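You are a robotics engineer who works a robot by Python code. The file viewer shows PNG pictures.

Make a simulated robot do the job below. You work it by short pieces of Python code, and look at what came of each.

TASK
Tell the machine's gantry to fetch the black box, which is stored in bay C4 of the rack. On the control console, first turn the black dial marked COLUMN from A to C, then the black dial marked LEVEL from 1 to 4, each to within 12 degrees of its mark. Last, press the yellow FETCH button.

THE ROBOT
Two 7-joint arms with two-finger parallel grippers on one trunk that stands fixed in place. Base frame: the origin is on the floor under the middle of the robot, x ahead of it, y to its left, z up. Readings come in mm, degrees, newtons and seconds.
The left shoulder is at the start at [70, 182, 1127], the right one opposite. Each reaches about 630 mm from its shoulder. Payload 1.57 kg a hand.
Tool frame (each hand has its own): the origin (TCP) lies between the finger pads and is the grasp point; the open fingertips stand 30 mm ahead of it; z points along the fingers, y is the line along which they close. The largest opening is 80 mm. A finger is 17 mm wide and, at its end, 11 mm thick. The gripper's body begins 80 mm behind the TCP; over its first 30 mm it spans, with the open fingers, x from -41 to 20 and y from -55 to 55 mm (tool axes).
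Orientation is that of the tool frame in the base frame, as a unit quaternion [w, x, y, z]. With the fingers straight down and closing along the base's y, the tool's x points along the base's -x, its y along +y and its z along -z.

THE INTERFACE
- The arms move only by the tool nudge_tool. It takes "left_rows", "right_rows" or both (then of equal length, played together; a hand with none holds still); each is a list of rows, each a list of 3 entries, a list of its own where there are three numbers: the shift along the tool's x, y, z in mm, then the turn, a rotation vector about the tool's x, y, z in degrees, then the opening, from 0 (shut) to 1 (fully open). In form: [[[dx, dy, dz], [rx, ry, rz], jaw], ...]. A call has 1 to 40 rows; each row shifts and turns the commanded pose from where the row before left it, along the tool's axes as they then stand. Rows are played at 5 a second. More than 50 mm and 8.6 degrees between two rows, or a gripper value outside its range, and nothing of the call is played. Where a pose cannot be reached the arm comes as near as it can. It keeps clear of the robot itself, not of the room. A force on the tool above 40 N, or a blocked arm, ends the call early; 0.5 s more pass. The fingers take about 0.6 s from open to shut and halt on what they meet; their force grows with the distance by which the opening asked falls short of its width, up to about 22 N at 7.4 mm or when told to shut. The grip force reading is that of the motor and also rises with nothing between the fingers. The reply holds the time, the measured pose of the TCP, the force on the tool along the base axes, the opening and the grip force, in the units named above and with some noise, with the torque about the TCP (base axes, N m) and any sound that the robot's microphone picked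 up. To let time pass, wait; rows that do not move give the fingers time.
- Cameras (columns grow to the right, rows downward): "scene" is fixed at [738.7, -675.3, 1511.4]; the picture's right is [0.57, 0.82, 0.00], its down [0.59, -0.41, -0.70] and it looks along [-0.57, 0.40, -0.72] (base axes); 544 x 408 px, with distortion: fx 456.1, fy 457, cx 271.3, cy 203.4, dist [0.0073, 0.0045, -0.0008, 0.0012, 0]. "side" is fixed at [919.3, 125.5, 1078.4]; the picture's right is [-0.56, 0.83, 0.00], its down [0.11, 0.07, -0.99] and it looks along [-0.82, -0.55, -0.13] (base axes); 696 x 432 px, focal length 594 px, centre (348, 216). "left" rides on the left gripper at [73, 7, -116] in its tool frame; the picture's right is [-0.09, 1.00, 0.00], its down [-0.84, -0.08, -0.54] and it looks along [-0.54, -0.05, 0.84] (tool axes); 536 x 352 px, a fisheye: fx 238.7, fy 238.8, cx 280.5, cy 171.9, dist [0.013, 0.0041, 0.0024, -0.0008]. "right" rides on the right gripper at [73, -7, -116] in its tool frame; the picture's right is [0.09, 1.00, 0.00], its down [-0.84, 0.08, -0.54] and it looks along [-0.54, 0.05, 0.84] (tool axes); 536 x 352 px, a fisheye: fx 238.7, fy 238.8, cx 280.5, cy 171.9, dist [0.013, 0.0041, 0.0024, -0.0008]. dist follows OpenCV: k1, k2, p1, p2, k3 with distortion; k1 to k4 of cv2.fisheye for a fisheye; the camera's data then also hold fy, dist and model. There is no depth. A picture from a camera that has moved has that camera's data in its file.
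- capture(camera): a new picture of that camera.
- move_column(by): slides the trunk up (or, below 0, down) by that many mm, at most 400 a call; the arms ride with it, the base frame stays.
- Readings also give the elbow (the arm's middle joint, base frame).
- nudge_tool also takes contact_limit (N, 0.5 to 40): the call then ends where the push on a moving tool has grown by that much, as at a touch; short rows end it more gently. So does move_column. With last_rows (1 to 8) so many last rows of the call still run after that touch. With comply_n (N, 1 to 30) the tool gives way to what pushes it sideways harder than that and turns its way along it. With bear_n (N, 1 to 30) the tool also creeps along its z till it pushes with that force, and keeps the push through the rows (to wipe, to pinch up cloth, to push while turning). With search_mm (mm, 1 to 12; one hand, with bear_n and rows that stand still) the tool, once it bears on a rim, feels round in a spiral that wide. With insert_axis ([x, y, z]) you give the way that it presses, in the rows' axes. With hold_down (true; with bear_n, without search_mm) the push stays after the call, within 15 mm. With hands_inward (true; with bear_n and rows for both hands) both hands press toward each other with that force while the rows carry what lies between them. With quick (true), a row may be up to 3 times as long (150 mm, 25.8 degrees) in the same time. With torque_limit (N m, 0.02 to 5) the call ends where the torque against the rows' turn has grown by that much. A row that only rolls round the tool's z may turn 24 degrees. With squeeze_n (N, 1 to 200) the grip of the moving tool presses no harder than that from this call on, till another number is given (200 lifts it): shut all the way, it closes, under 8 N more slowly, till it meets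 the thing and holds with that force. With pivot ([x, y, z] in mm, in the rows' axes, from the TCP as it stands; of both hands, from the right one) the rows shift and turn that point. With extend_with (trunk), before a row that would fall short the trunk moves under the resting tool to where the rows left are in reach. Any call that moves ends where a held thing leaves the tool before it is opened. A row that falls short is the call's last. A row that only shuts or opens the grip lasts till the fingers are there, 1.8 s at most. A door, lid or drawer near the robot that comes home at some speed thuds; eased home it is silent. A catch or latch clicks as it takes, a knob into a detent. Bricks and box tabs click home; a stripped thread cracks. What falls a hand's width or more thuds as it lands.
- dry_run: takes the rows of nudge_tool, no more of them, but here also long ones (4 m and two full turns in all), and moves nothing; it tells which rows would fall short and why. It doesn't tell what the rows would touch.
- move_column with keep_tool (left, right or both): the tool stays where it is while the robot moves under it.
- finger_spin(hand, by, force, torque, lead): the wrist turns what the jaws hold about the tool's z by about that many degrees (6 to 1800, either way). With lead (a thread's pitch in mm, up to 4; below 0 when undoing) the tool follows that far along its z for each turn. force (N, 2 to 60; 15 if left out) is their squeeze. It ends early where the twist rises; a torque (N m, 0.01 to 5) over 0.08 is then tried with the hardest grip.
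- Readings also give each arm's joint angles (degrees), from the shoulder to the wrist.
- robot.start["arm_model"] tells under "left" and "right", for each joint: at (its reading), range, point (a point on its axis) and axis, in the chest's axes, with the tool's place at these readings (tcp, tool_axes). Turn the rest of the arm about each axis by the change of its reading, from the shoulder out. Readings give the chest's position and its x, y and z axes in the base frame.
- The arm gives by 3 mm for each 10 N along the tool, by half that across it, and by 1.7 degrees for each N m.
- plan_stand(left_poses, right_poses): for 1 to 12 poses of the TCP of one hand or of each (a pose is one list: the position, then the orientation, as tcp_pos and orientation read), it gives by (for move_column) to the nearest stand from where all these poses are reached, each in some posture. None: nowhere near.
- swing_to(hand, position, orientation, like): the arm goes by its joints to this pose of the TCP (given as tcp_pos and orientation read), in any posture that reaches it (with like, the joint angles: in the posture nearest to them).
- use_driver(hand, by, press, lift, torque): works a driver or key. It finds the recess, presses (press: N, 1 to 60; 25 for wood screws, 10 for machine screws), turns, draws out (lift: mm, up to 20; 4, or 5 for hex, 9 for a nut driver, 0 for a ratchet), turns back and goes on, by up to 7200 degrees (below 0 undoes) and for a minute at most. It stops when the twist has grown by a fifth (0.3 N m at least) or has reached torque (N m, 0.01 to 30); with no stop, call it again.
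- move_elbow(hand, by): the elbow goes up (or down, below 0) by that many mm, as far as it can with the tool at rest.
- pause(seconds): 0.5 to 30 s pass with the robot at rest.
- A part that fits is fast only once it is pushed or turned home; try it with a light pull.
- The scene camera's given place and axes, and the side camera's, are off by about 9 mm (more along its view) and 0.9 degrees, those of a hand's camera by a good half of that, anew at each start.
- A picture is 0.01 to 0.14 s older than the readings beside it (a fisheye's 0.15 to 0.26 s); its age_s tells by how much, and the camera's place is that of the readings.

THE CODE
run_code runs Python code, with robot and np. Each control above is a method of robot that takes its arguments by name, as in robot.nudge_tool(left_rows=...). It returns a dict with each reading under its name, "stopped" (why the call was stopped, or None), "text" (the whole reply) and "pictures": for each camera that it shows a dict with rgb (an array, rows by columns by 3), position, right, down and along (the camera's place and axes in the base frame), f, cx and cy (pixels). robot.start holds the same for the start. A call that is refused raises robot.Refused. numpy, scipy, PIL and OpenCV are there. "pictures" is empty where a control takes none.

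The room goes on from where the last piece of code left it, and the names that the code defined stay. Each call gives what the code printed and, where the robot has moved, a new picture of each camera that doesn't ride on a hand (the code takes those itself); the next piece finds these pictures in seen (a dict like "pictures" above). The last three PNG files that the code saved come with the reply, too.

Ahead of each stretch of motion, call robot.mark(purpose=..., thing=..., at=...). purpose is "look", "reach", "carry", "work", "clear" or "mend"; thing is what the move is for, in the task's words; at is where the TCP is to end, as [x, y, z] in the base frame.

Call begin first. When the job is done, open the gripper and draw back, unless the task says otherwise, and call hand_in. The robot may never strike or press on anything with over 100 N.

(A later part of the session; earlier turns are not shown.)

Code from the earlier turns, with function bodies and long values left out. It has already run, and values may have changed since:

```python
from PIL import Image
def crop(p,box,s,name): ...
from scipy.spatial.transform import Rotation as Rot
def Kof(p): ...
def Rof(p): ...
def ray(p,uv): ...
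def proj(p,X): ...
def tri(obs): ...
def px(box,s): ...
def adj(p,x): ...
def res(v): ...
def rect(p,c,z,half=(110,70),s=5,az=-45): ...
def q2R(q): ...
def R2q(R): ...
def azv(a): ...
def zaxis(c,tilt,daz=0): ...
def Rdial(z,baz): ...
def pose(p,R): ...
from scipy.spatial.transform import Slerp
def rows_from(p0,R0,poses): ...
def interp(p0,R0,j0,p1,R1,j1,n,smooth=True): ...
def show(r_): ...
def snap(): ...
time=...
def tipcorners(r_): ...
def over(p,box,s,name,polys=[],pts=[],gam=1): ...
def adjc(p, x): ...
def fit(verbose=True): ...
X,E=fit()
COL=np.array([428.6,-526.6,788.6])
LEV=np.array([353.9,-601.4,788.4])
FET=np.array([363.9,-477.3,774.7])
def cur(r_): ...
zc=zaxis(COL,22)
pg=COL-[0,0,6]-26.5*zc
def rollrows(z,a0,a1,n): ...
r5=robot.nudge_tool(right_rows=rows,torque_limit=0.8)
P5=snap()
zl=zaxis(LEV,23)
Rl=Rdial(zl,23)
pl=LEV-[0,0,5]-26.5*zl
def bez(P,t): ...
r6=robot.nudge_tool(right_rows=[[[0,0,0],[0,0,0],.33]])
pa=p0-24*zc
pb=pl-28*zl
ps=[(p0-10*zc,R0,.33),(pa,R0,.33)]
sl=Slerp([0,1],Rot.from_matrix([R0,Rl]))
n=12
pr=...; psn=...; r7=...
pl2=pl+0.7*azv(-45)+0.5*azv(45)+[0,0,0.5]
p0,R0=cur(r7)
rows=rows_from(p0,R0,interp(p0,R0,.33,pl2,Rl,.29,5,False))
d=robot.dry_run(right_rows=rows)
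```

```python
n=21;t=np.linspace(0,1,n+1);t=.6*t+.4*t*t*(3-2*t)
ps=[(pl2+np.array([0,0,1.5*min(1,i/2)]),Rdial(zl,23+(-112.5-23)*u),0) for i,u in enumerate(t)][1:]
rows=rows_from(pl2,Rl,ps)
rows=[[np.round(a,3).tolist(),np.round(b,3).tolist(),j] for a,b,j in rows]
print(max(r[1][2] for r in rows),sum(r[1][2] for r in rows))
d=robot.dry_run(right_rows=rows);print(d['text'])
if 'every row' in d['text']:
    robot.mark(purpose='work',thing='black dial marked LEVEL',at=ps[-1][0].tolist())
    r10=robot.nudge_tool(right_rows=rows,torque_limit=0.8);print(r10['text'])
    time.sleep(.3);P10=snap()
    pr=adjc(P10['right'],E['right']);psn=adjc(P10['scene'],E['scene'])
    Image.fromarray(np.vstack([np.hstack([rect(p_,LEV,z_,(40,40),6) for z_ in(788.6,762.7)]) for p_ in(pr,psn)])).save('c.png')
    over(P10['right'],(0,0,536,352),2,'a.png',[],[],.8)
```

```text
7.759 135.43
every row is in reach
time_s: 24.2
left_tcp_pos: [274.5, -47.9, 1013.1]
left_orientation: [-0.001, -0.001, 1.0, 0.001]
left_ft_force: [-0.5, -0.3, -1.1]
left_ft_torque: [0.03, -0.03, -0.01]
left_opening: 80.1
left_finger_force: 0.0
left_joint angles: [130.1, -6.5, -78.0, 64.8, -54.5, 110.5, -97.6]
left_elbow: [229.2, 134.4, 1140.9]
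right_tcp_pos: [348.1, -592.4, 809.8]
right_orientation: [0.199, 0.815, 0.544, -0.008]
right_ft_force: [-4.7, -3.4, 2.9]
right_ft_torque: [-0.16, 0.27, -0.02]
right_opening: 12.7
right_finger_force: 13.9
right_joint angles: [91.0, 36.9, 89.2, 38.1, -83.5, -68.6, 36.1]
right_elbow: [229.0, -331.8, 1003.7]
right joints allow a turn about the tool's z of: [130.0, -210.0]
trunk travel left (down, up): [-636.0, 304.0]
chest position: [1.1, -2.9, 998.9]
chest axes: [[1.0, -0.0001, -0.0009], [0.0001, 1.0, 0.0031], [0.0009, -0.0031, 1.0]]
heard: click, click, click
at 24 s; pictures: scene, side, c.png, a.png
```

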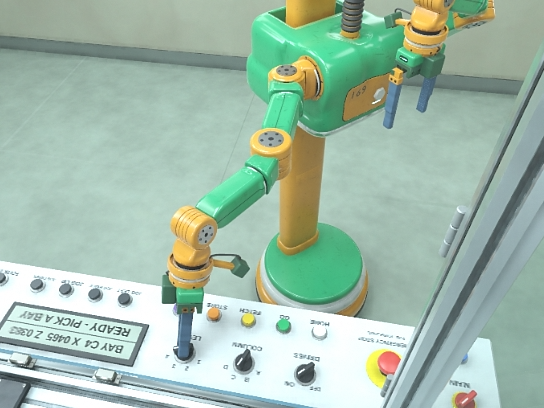

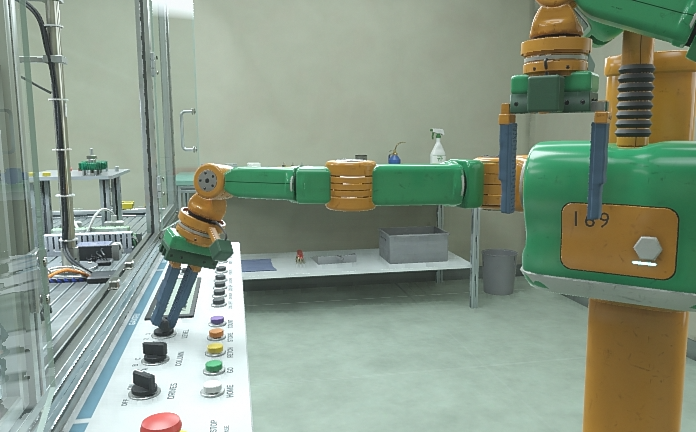

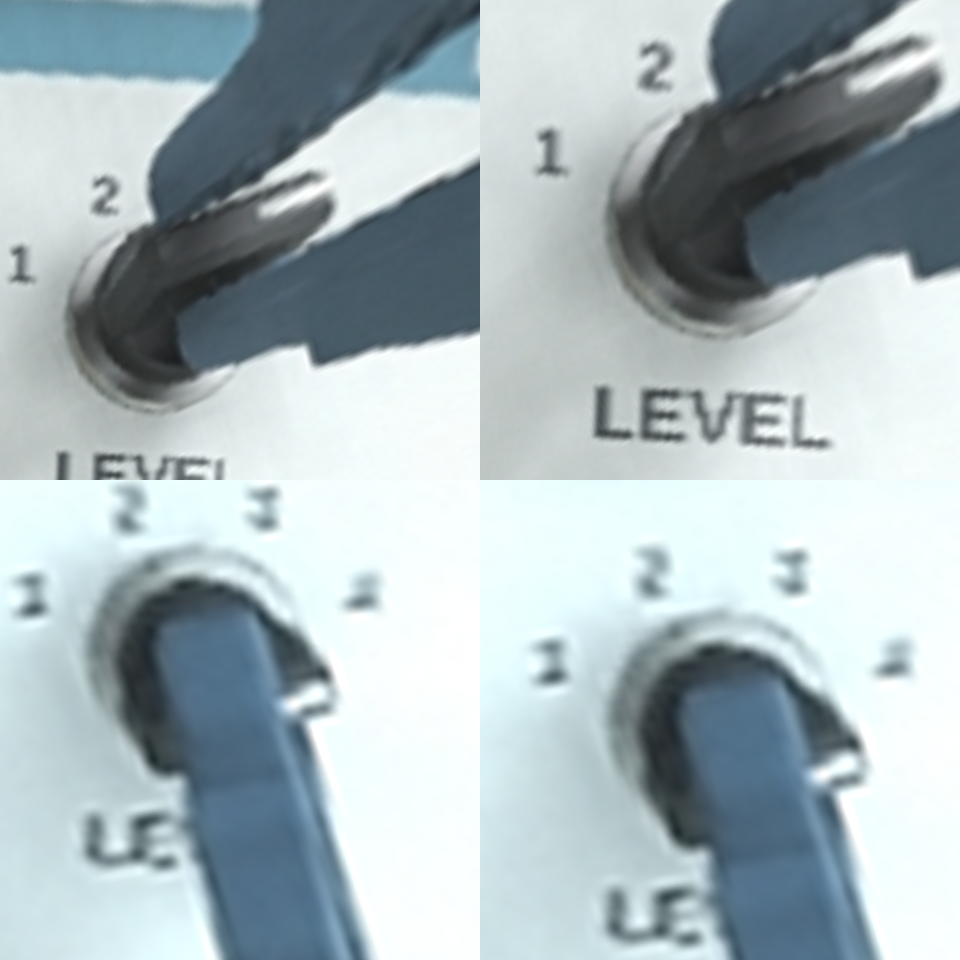

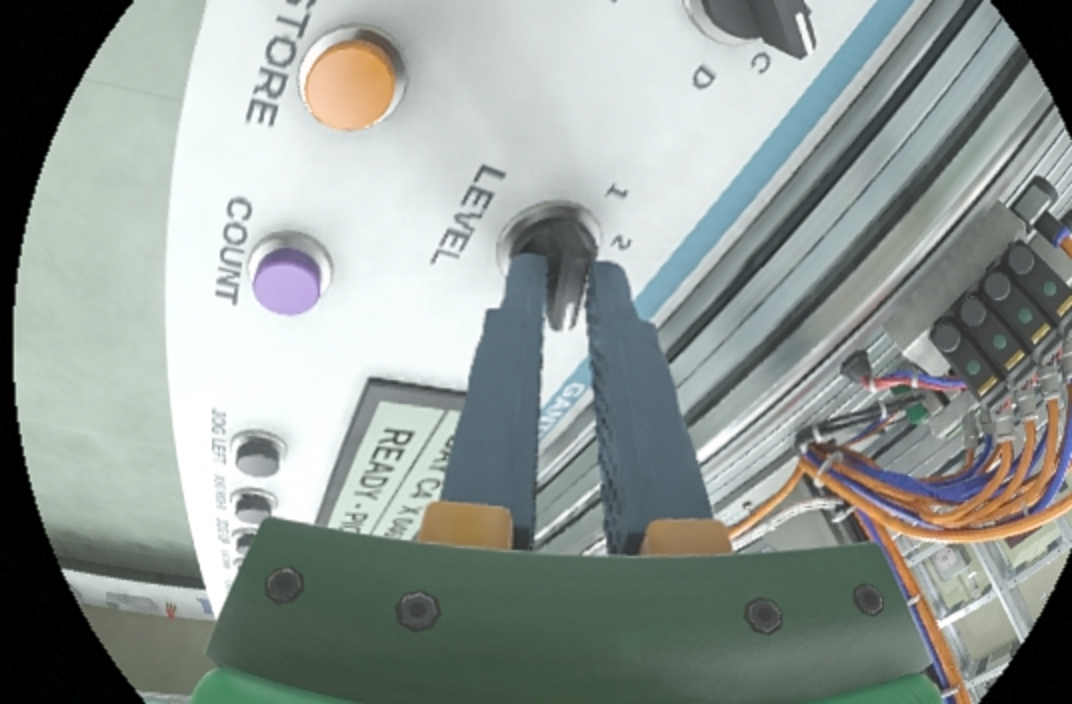

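```python
robot.mark(purpose='clear',thing='black dial marked LEVEL',at=ps[-1][0].tolist())
r11=robot.nudge_tool(right_rows=[[[0,0,0],[0,0,0],.3]]);show(r11)
p0,R0=cur(r11)
zf=zaxis(FET,4);v=np.cross(R0[:,2],zf);Rf=Rot.from_rotvec(v/np.linalg.norm(v)*np.arcsin(np.linalg.norm(v))).as_matrix()@R0
pf=FET-30*zf;pb=pf+[0,0,16];pa=p0-26*zl
ps=[(p0-11*zl,R0,.3),(pa,R0,.3)]
sl=Slerp([0,1],Rot.from_matrix([R0,Rf]));n=8
for i in range(1,n+1):
    t=i/n;ps.append((bez([pa,pa-28*zl,pb+[0,0,32],pb],t),sl(t).as_matrix(),max(0,.3*(1-i/5))))
rows=rows_from(p0,R0,ps)
d=robot.dry_run(right_rows=rows);print(d['text'])
if 'every row' in d['text'] and r11['right_opening']>20:
    robot.mark(purpose='reach',thing='yellow FETCH button',at=pb.tolist())
    r12=robot.nudge_tool(right_rows=rows);show(r12);print(pb,np.array(R2q(Rf)).round(3).tolist(),'heard' in r12['text'])
    time.sleep(.3);P12=snap()
    pr=adjc(P12['right'],E['right']);psn=adjc(P12['scene'],E['scene'])
    p1,R1=cur(r12);tip=p1+30*R1[:,2];print(tip)
    over(pr,(0,0,536,352),2,'a.png',tipcorners(r12),[FET,[tip[0],tip[1],FET[2]]],.9)
    Image.fromarray(rect(psn,(COL+LEV)/2,762.7,(110,50))).save('c.png')
    over(adjc(P12['side'],E['side']),(130,290,250,400),8,'b.png',tipcorners(r12),[COL,LEV,FET],.8)
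```

```text
stopped: None
   time_s 25.8
   right_tcp_pos [348.2, -592.3, 810.1]
   right_orientation [0.198, 0.815, 0.544, -0.01]
   right_ft_force [0.0, 0.5, 0.0]
   right_mean force [-0.16, -0.36, -0.12]
   right_ft_torque [-0.01, -0.06, 0.03]
   right_opening 23.8
   right_finger_force 0.0
   right_joint angles [91.0, 37.0, 89.0, 38.1, -83.6, -68.8, 36.3]
   right_elbow [229.0, -331.8, 1003.7]
   chest position [2.3, -2.6, 999.9]
every row is in reach
stopped: None
   time_s 28.2
   right_tcp_pos [363.3, -476.3, 819.6]
   right_orientation [0.036, 0.828, 0.559, 0.016]
   right_ft_force [-0.1, 0.3, 0.2]
   right_ft_torque [0.03, 0.01, 0.0]
   right_opening 0.1
   right_finger_force 2.5
   right_joint angles [94.3, 20.1, 86.1, 52.8, -88.8, -90.8, 39.0]
   right_elbow [266.4, -276.8, 1015.3]
   chest position [2.5, -2.4, 999.9]
[ 362.42 -475.82  820.63] [0.034, 0.83, 0.556, 0.007] False
[ 365.3  -477.55  789.69]
at 28 s; pictures: scene, side, a.png, c.png, b.png
```

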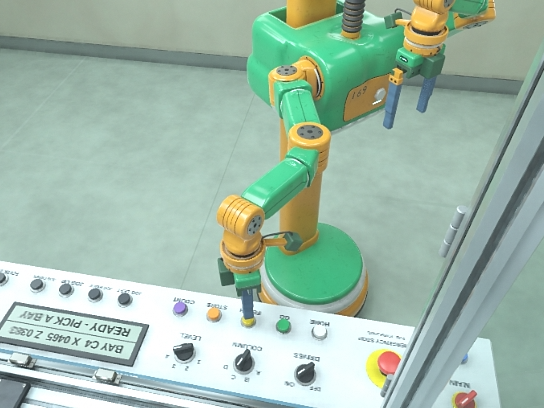

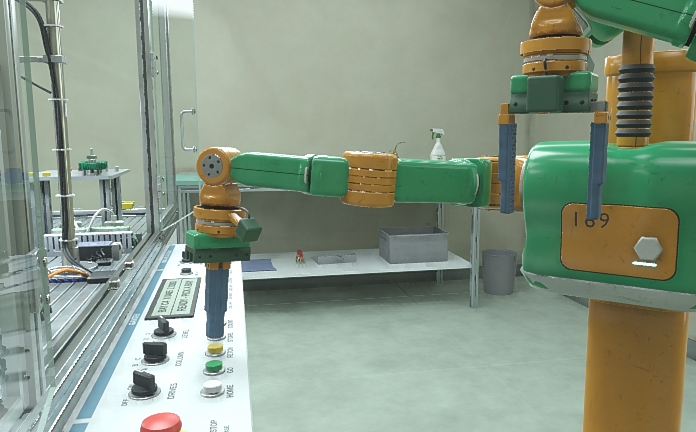

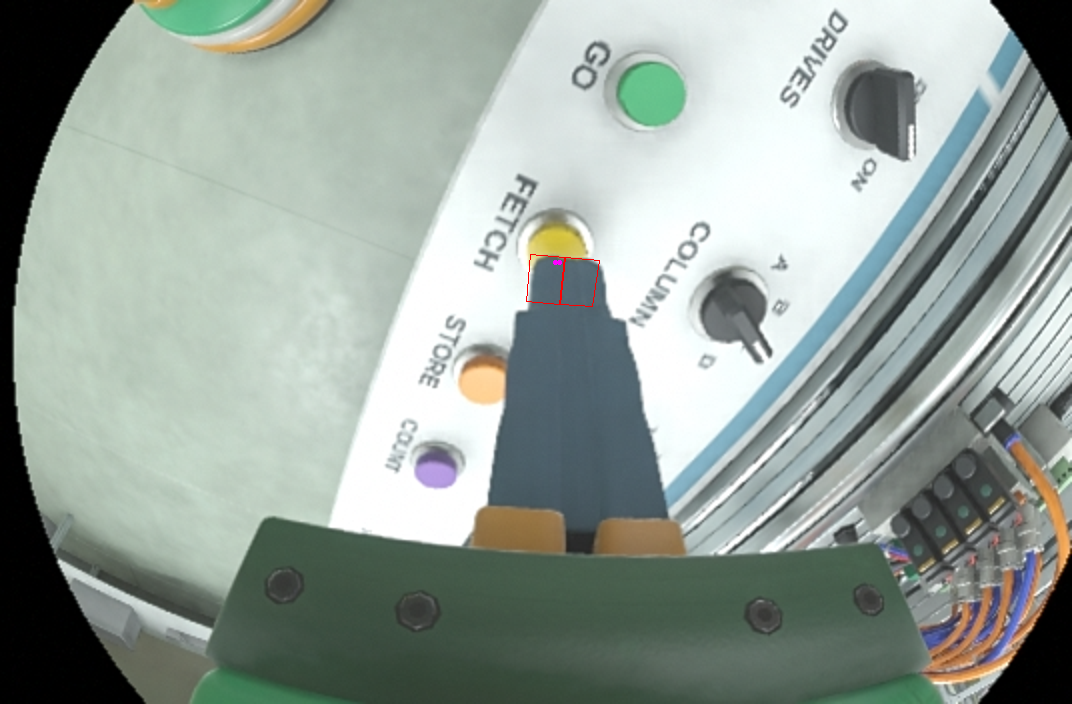

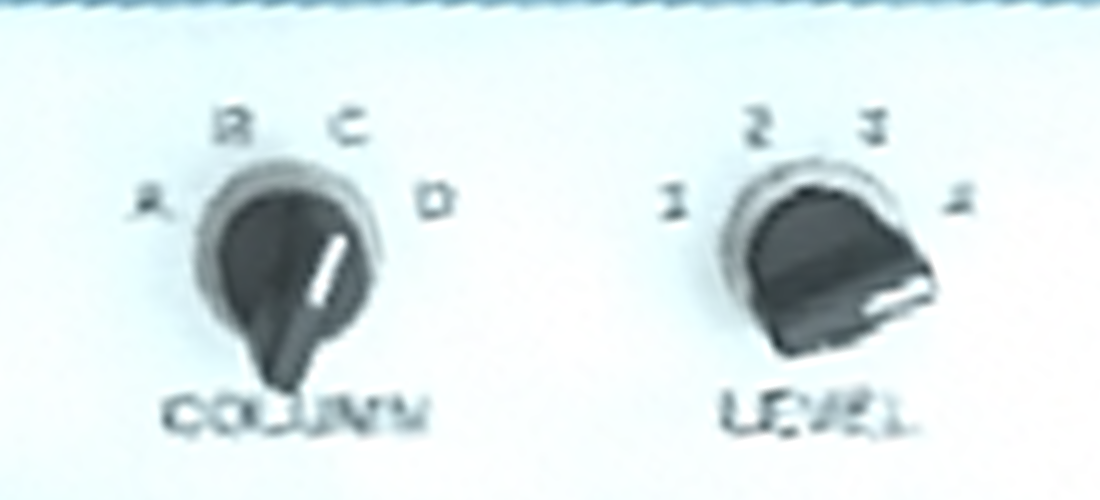

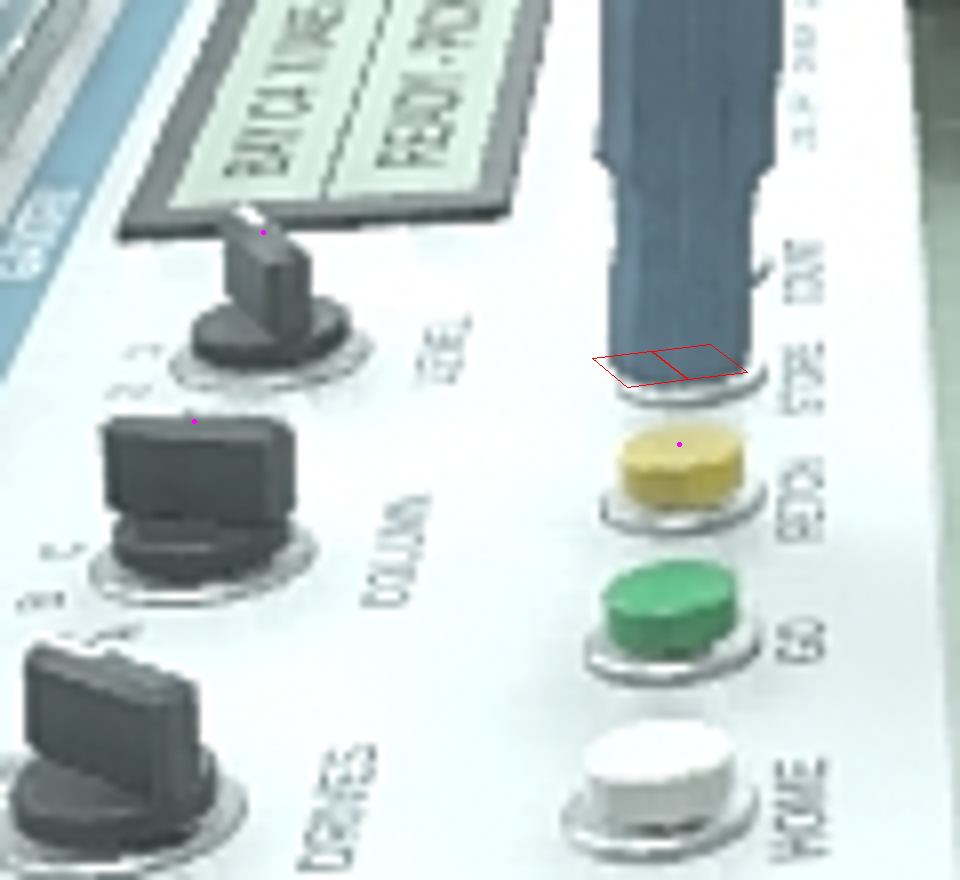

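```python
p0,R0=cur(r12)
dn=R0.T@np.array([0,0,-1.])
steps=[5,5,3,2]+[1.5]*8
rows=[[(dn*s).tolist(),[0,0,0],0] for s in steps]
robot.mark(purpose='work',thing='yellow FETCH button',at=(p0-[0,0,19]).tolist())
r13=robot.nudge_tool(right_rows=rows,contact_limit=12);print(r13['text'])
P13=snap()
over(adjc(P13['side'],E['side']),(130,290,250,400),8,'b.png',tipcorners(r13),[COL,LEV,FET],.8)
```

```text
time_s: 30.7
left_tcp_pos: [274.6, -47.4, 1013.0]
left_orientation: [-0.001, 0.0, 1.0, 0.001]
left_ft_force: [-0.4, -0.5, 1.0]
left_ft_torque: [-0.04, -0.01, 0.03]
left_opening: 80.1
left_finger_force: 0.1
left_joint angles: [130.3, -6.8, -78.0, 64.6, -54.5, 110.6, -97.5]
left_elbow: [229.8, 136.4, 1143.0]
right_tcp_pos: [363.5, -474.9, 803.7]
right_orientation: [0.036, 0.828, 0.56, 0.016]
right_ft_force: [0.2, -0.2, 3.5]
right_ft_torque: [0.03, 0.05, 0.02]
right_opening: 0.1
right_finger_force: 2.9
right_joint angles: [91.7, 20.4, 87.5, 52.5, -87.0, -89.0, 39.0]
right_elbow: [266.9, -277.8, 1006.7]
right joints allow a turn about the tool's z of: [130.0, -210.0]
trunk travel left (down, up): [-637.0, 303.0]
chest position: [2.0, -1.5, 998.8]
chest axes: [[1.0, 0.0, -0.0019], [0.0, 1.0, 0.0014], [0.0019, -0.0014, 1.0]]
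heard: click
stopped in row 10 (right hand): the force on the tool changed by as much as was asked; the commanded pose now lies on the row's line, as far along as the tool got
at 31 s; pictures: scene, side, b.png
```

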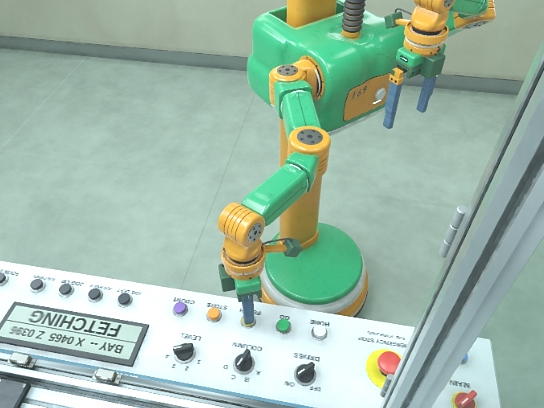

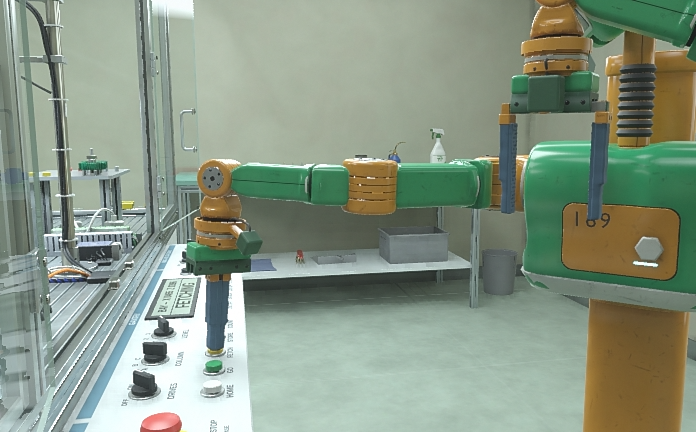

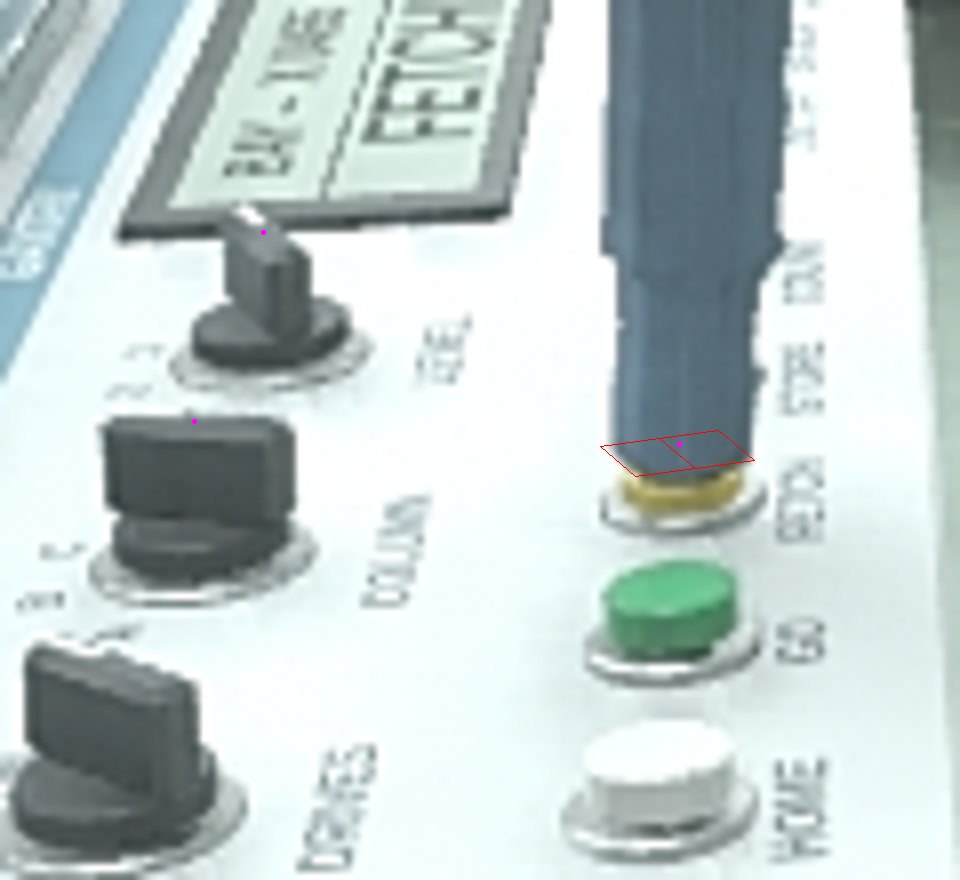

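```python
p0,R0=cur(r13)
pe=p0+np.array([-85,70,115.])
ps=[]
for t,j in zip((.1,.24,.42,.6,.77,.91,1),(0,0,.2,.45,.7,.9,1)):
    ps.append((bez([p0,p0+[0,0,95],pe],t),R0,j))
rows=rows_from(p0,R0,ps)
d=robot.dry_run(right_rows=rows);print(d['text'])
robot.mark(purpose='clear',thing='yellow FETCH button',at=pe.tolist())
r14=robot.nudge_tool(right_rows=rows);print(r14['text'])
P14=snap()
psn=adjc(P14['scene'],E['scene'])
Image.fromarray(rect(psn,LEV-25*azv(-45),762.7,(270,85),2.5)).save('c.png')
over(P14['right'],(0,0,536,352),2,'a.png')
```

```text
every row is in reach
time_s: 35.0
left_tcp_pos: [274.9, -47.8, 1012.9]
left_orientation: [-0.001, 0.001, 1.0, 0.002]
left_ft_force: [-0.2, 0.4, 0.0]
left_ft_torque: [-0.04, -0.02, 0.03]
left_opening: 80.1
left_finger_force: 0.0
left_joint angles: [130.3, -6.9, -78.0, 64.4, -54.5, 110.6, -97.6]
left_elbow: [229.8, 136.4, 1143.0]
right_tcp_pos: [279.9, -403.5, 917.3]
right_orientation: [0.038, 0.828, 0.559, 0.017]
right_ft_force: [-1.0, -0.1, 0.2]
right_ft_torque: [-0.03, 0.01, -0.05]
right_opening: 80.0
right_finger_force: 0.0
right_joint angles: [109.9, -2.0, 75.4, 96.9, -107.3, -99.9, 13.1]
right_elbow: [273.6, -197.1, 1081.1]
right joints allow a turn about the tool's z of: [160.0, -220.0]
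trunk travel left (down, up): [-637.0, 303.0]
chest position: [2.2, -1.7, 998.7]
chest axes: [[1.0, 0.0, -0.0023], [0.0, 1.0, 0.0017], [0.0023, -0.0017, 1.0]]
at 35 s; pictures: scene, side, c.png, a.png
```

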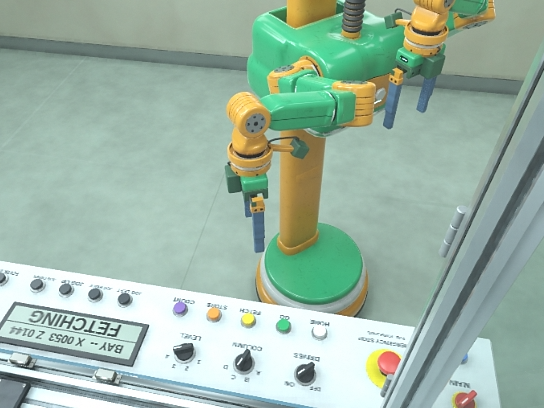

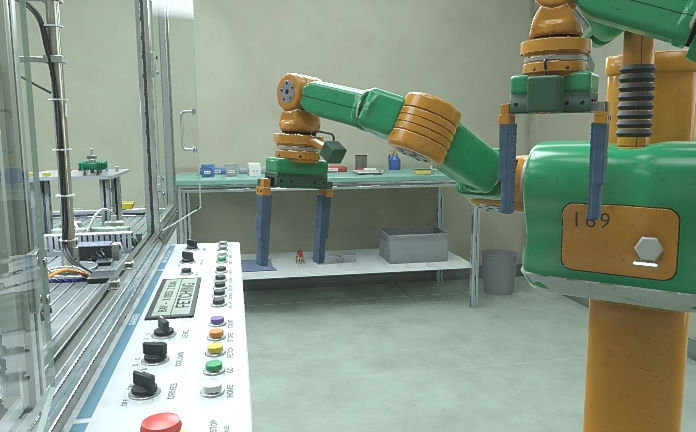

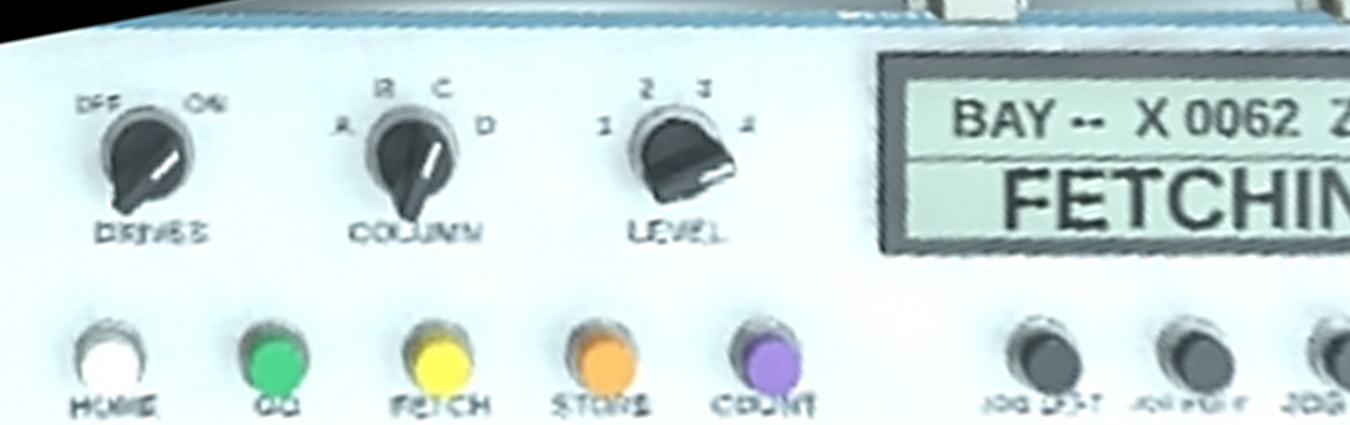

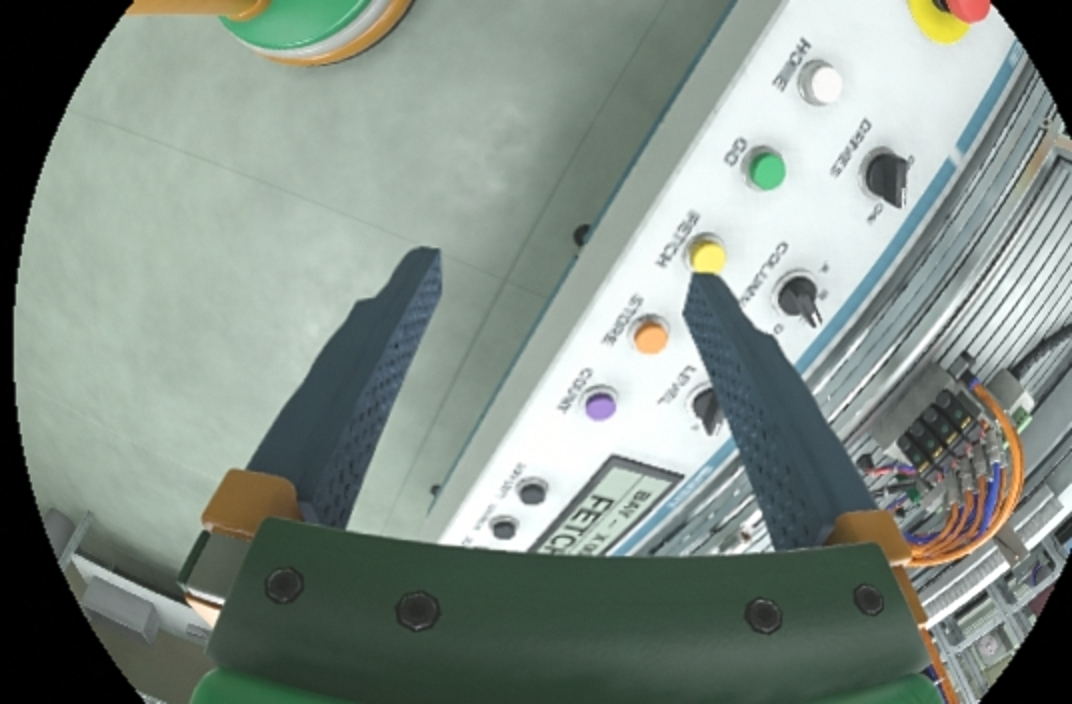

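```python
r15=robot.pause(seconds=2.5);print([l for l in r15['text'].splitlines() if 'heard' in l or 'time' in l])
P15=snap()
psn=adjc(P15['scene'],E['scene'])
Image.fromarray(rect(psn,LEV-25*azv(-45)+50*azv(-135),762.7,(300,85),2.3)).save('c.png')
over(P15['left'],(0,0,536,352),2,'a.png')
```

```text
['time_s: 39.9']
Traceback (most recent call last):
  File "code19", line 6, in <module>
    over(P15['left'],(0,0,536,352),2,'a.png')
         ~~~^^^^^^^^
KeyError: 'left'
at 40 s; pictures: scene, side, c.png
```

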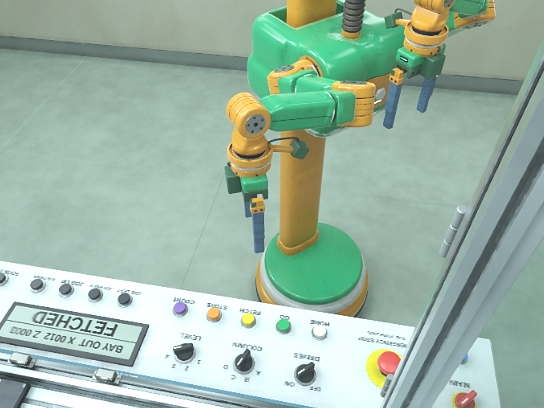

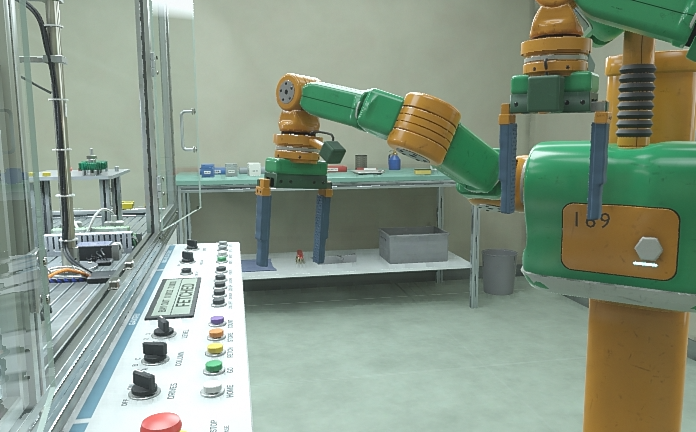

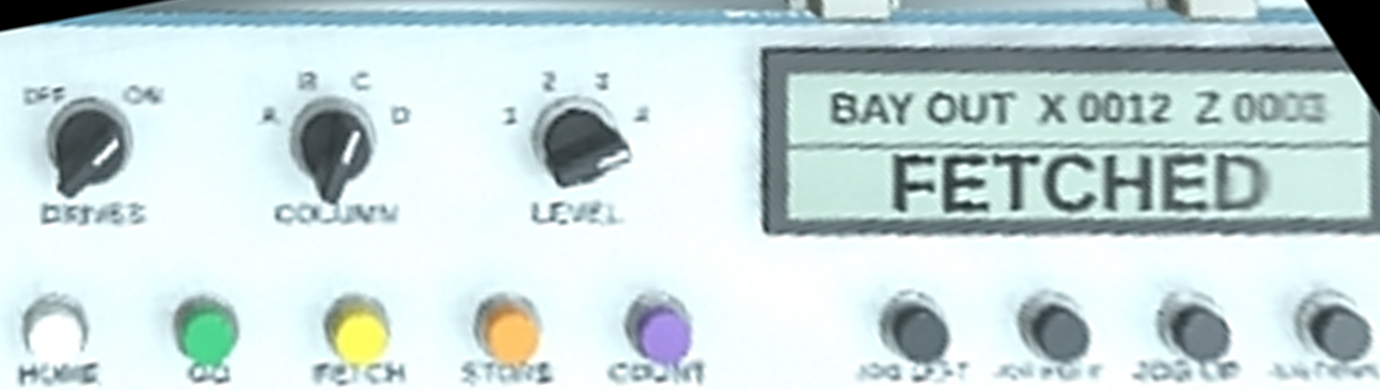

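Request:
hand_in()

```text
Handed in.
```

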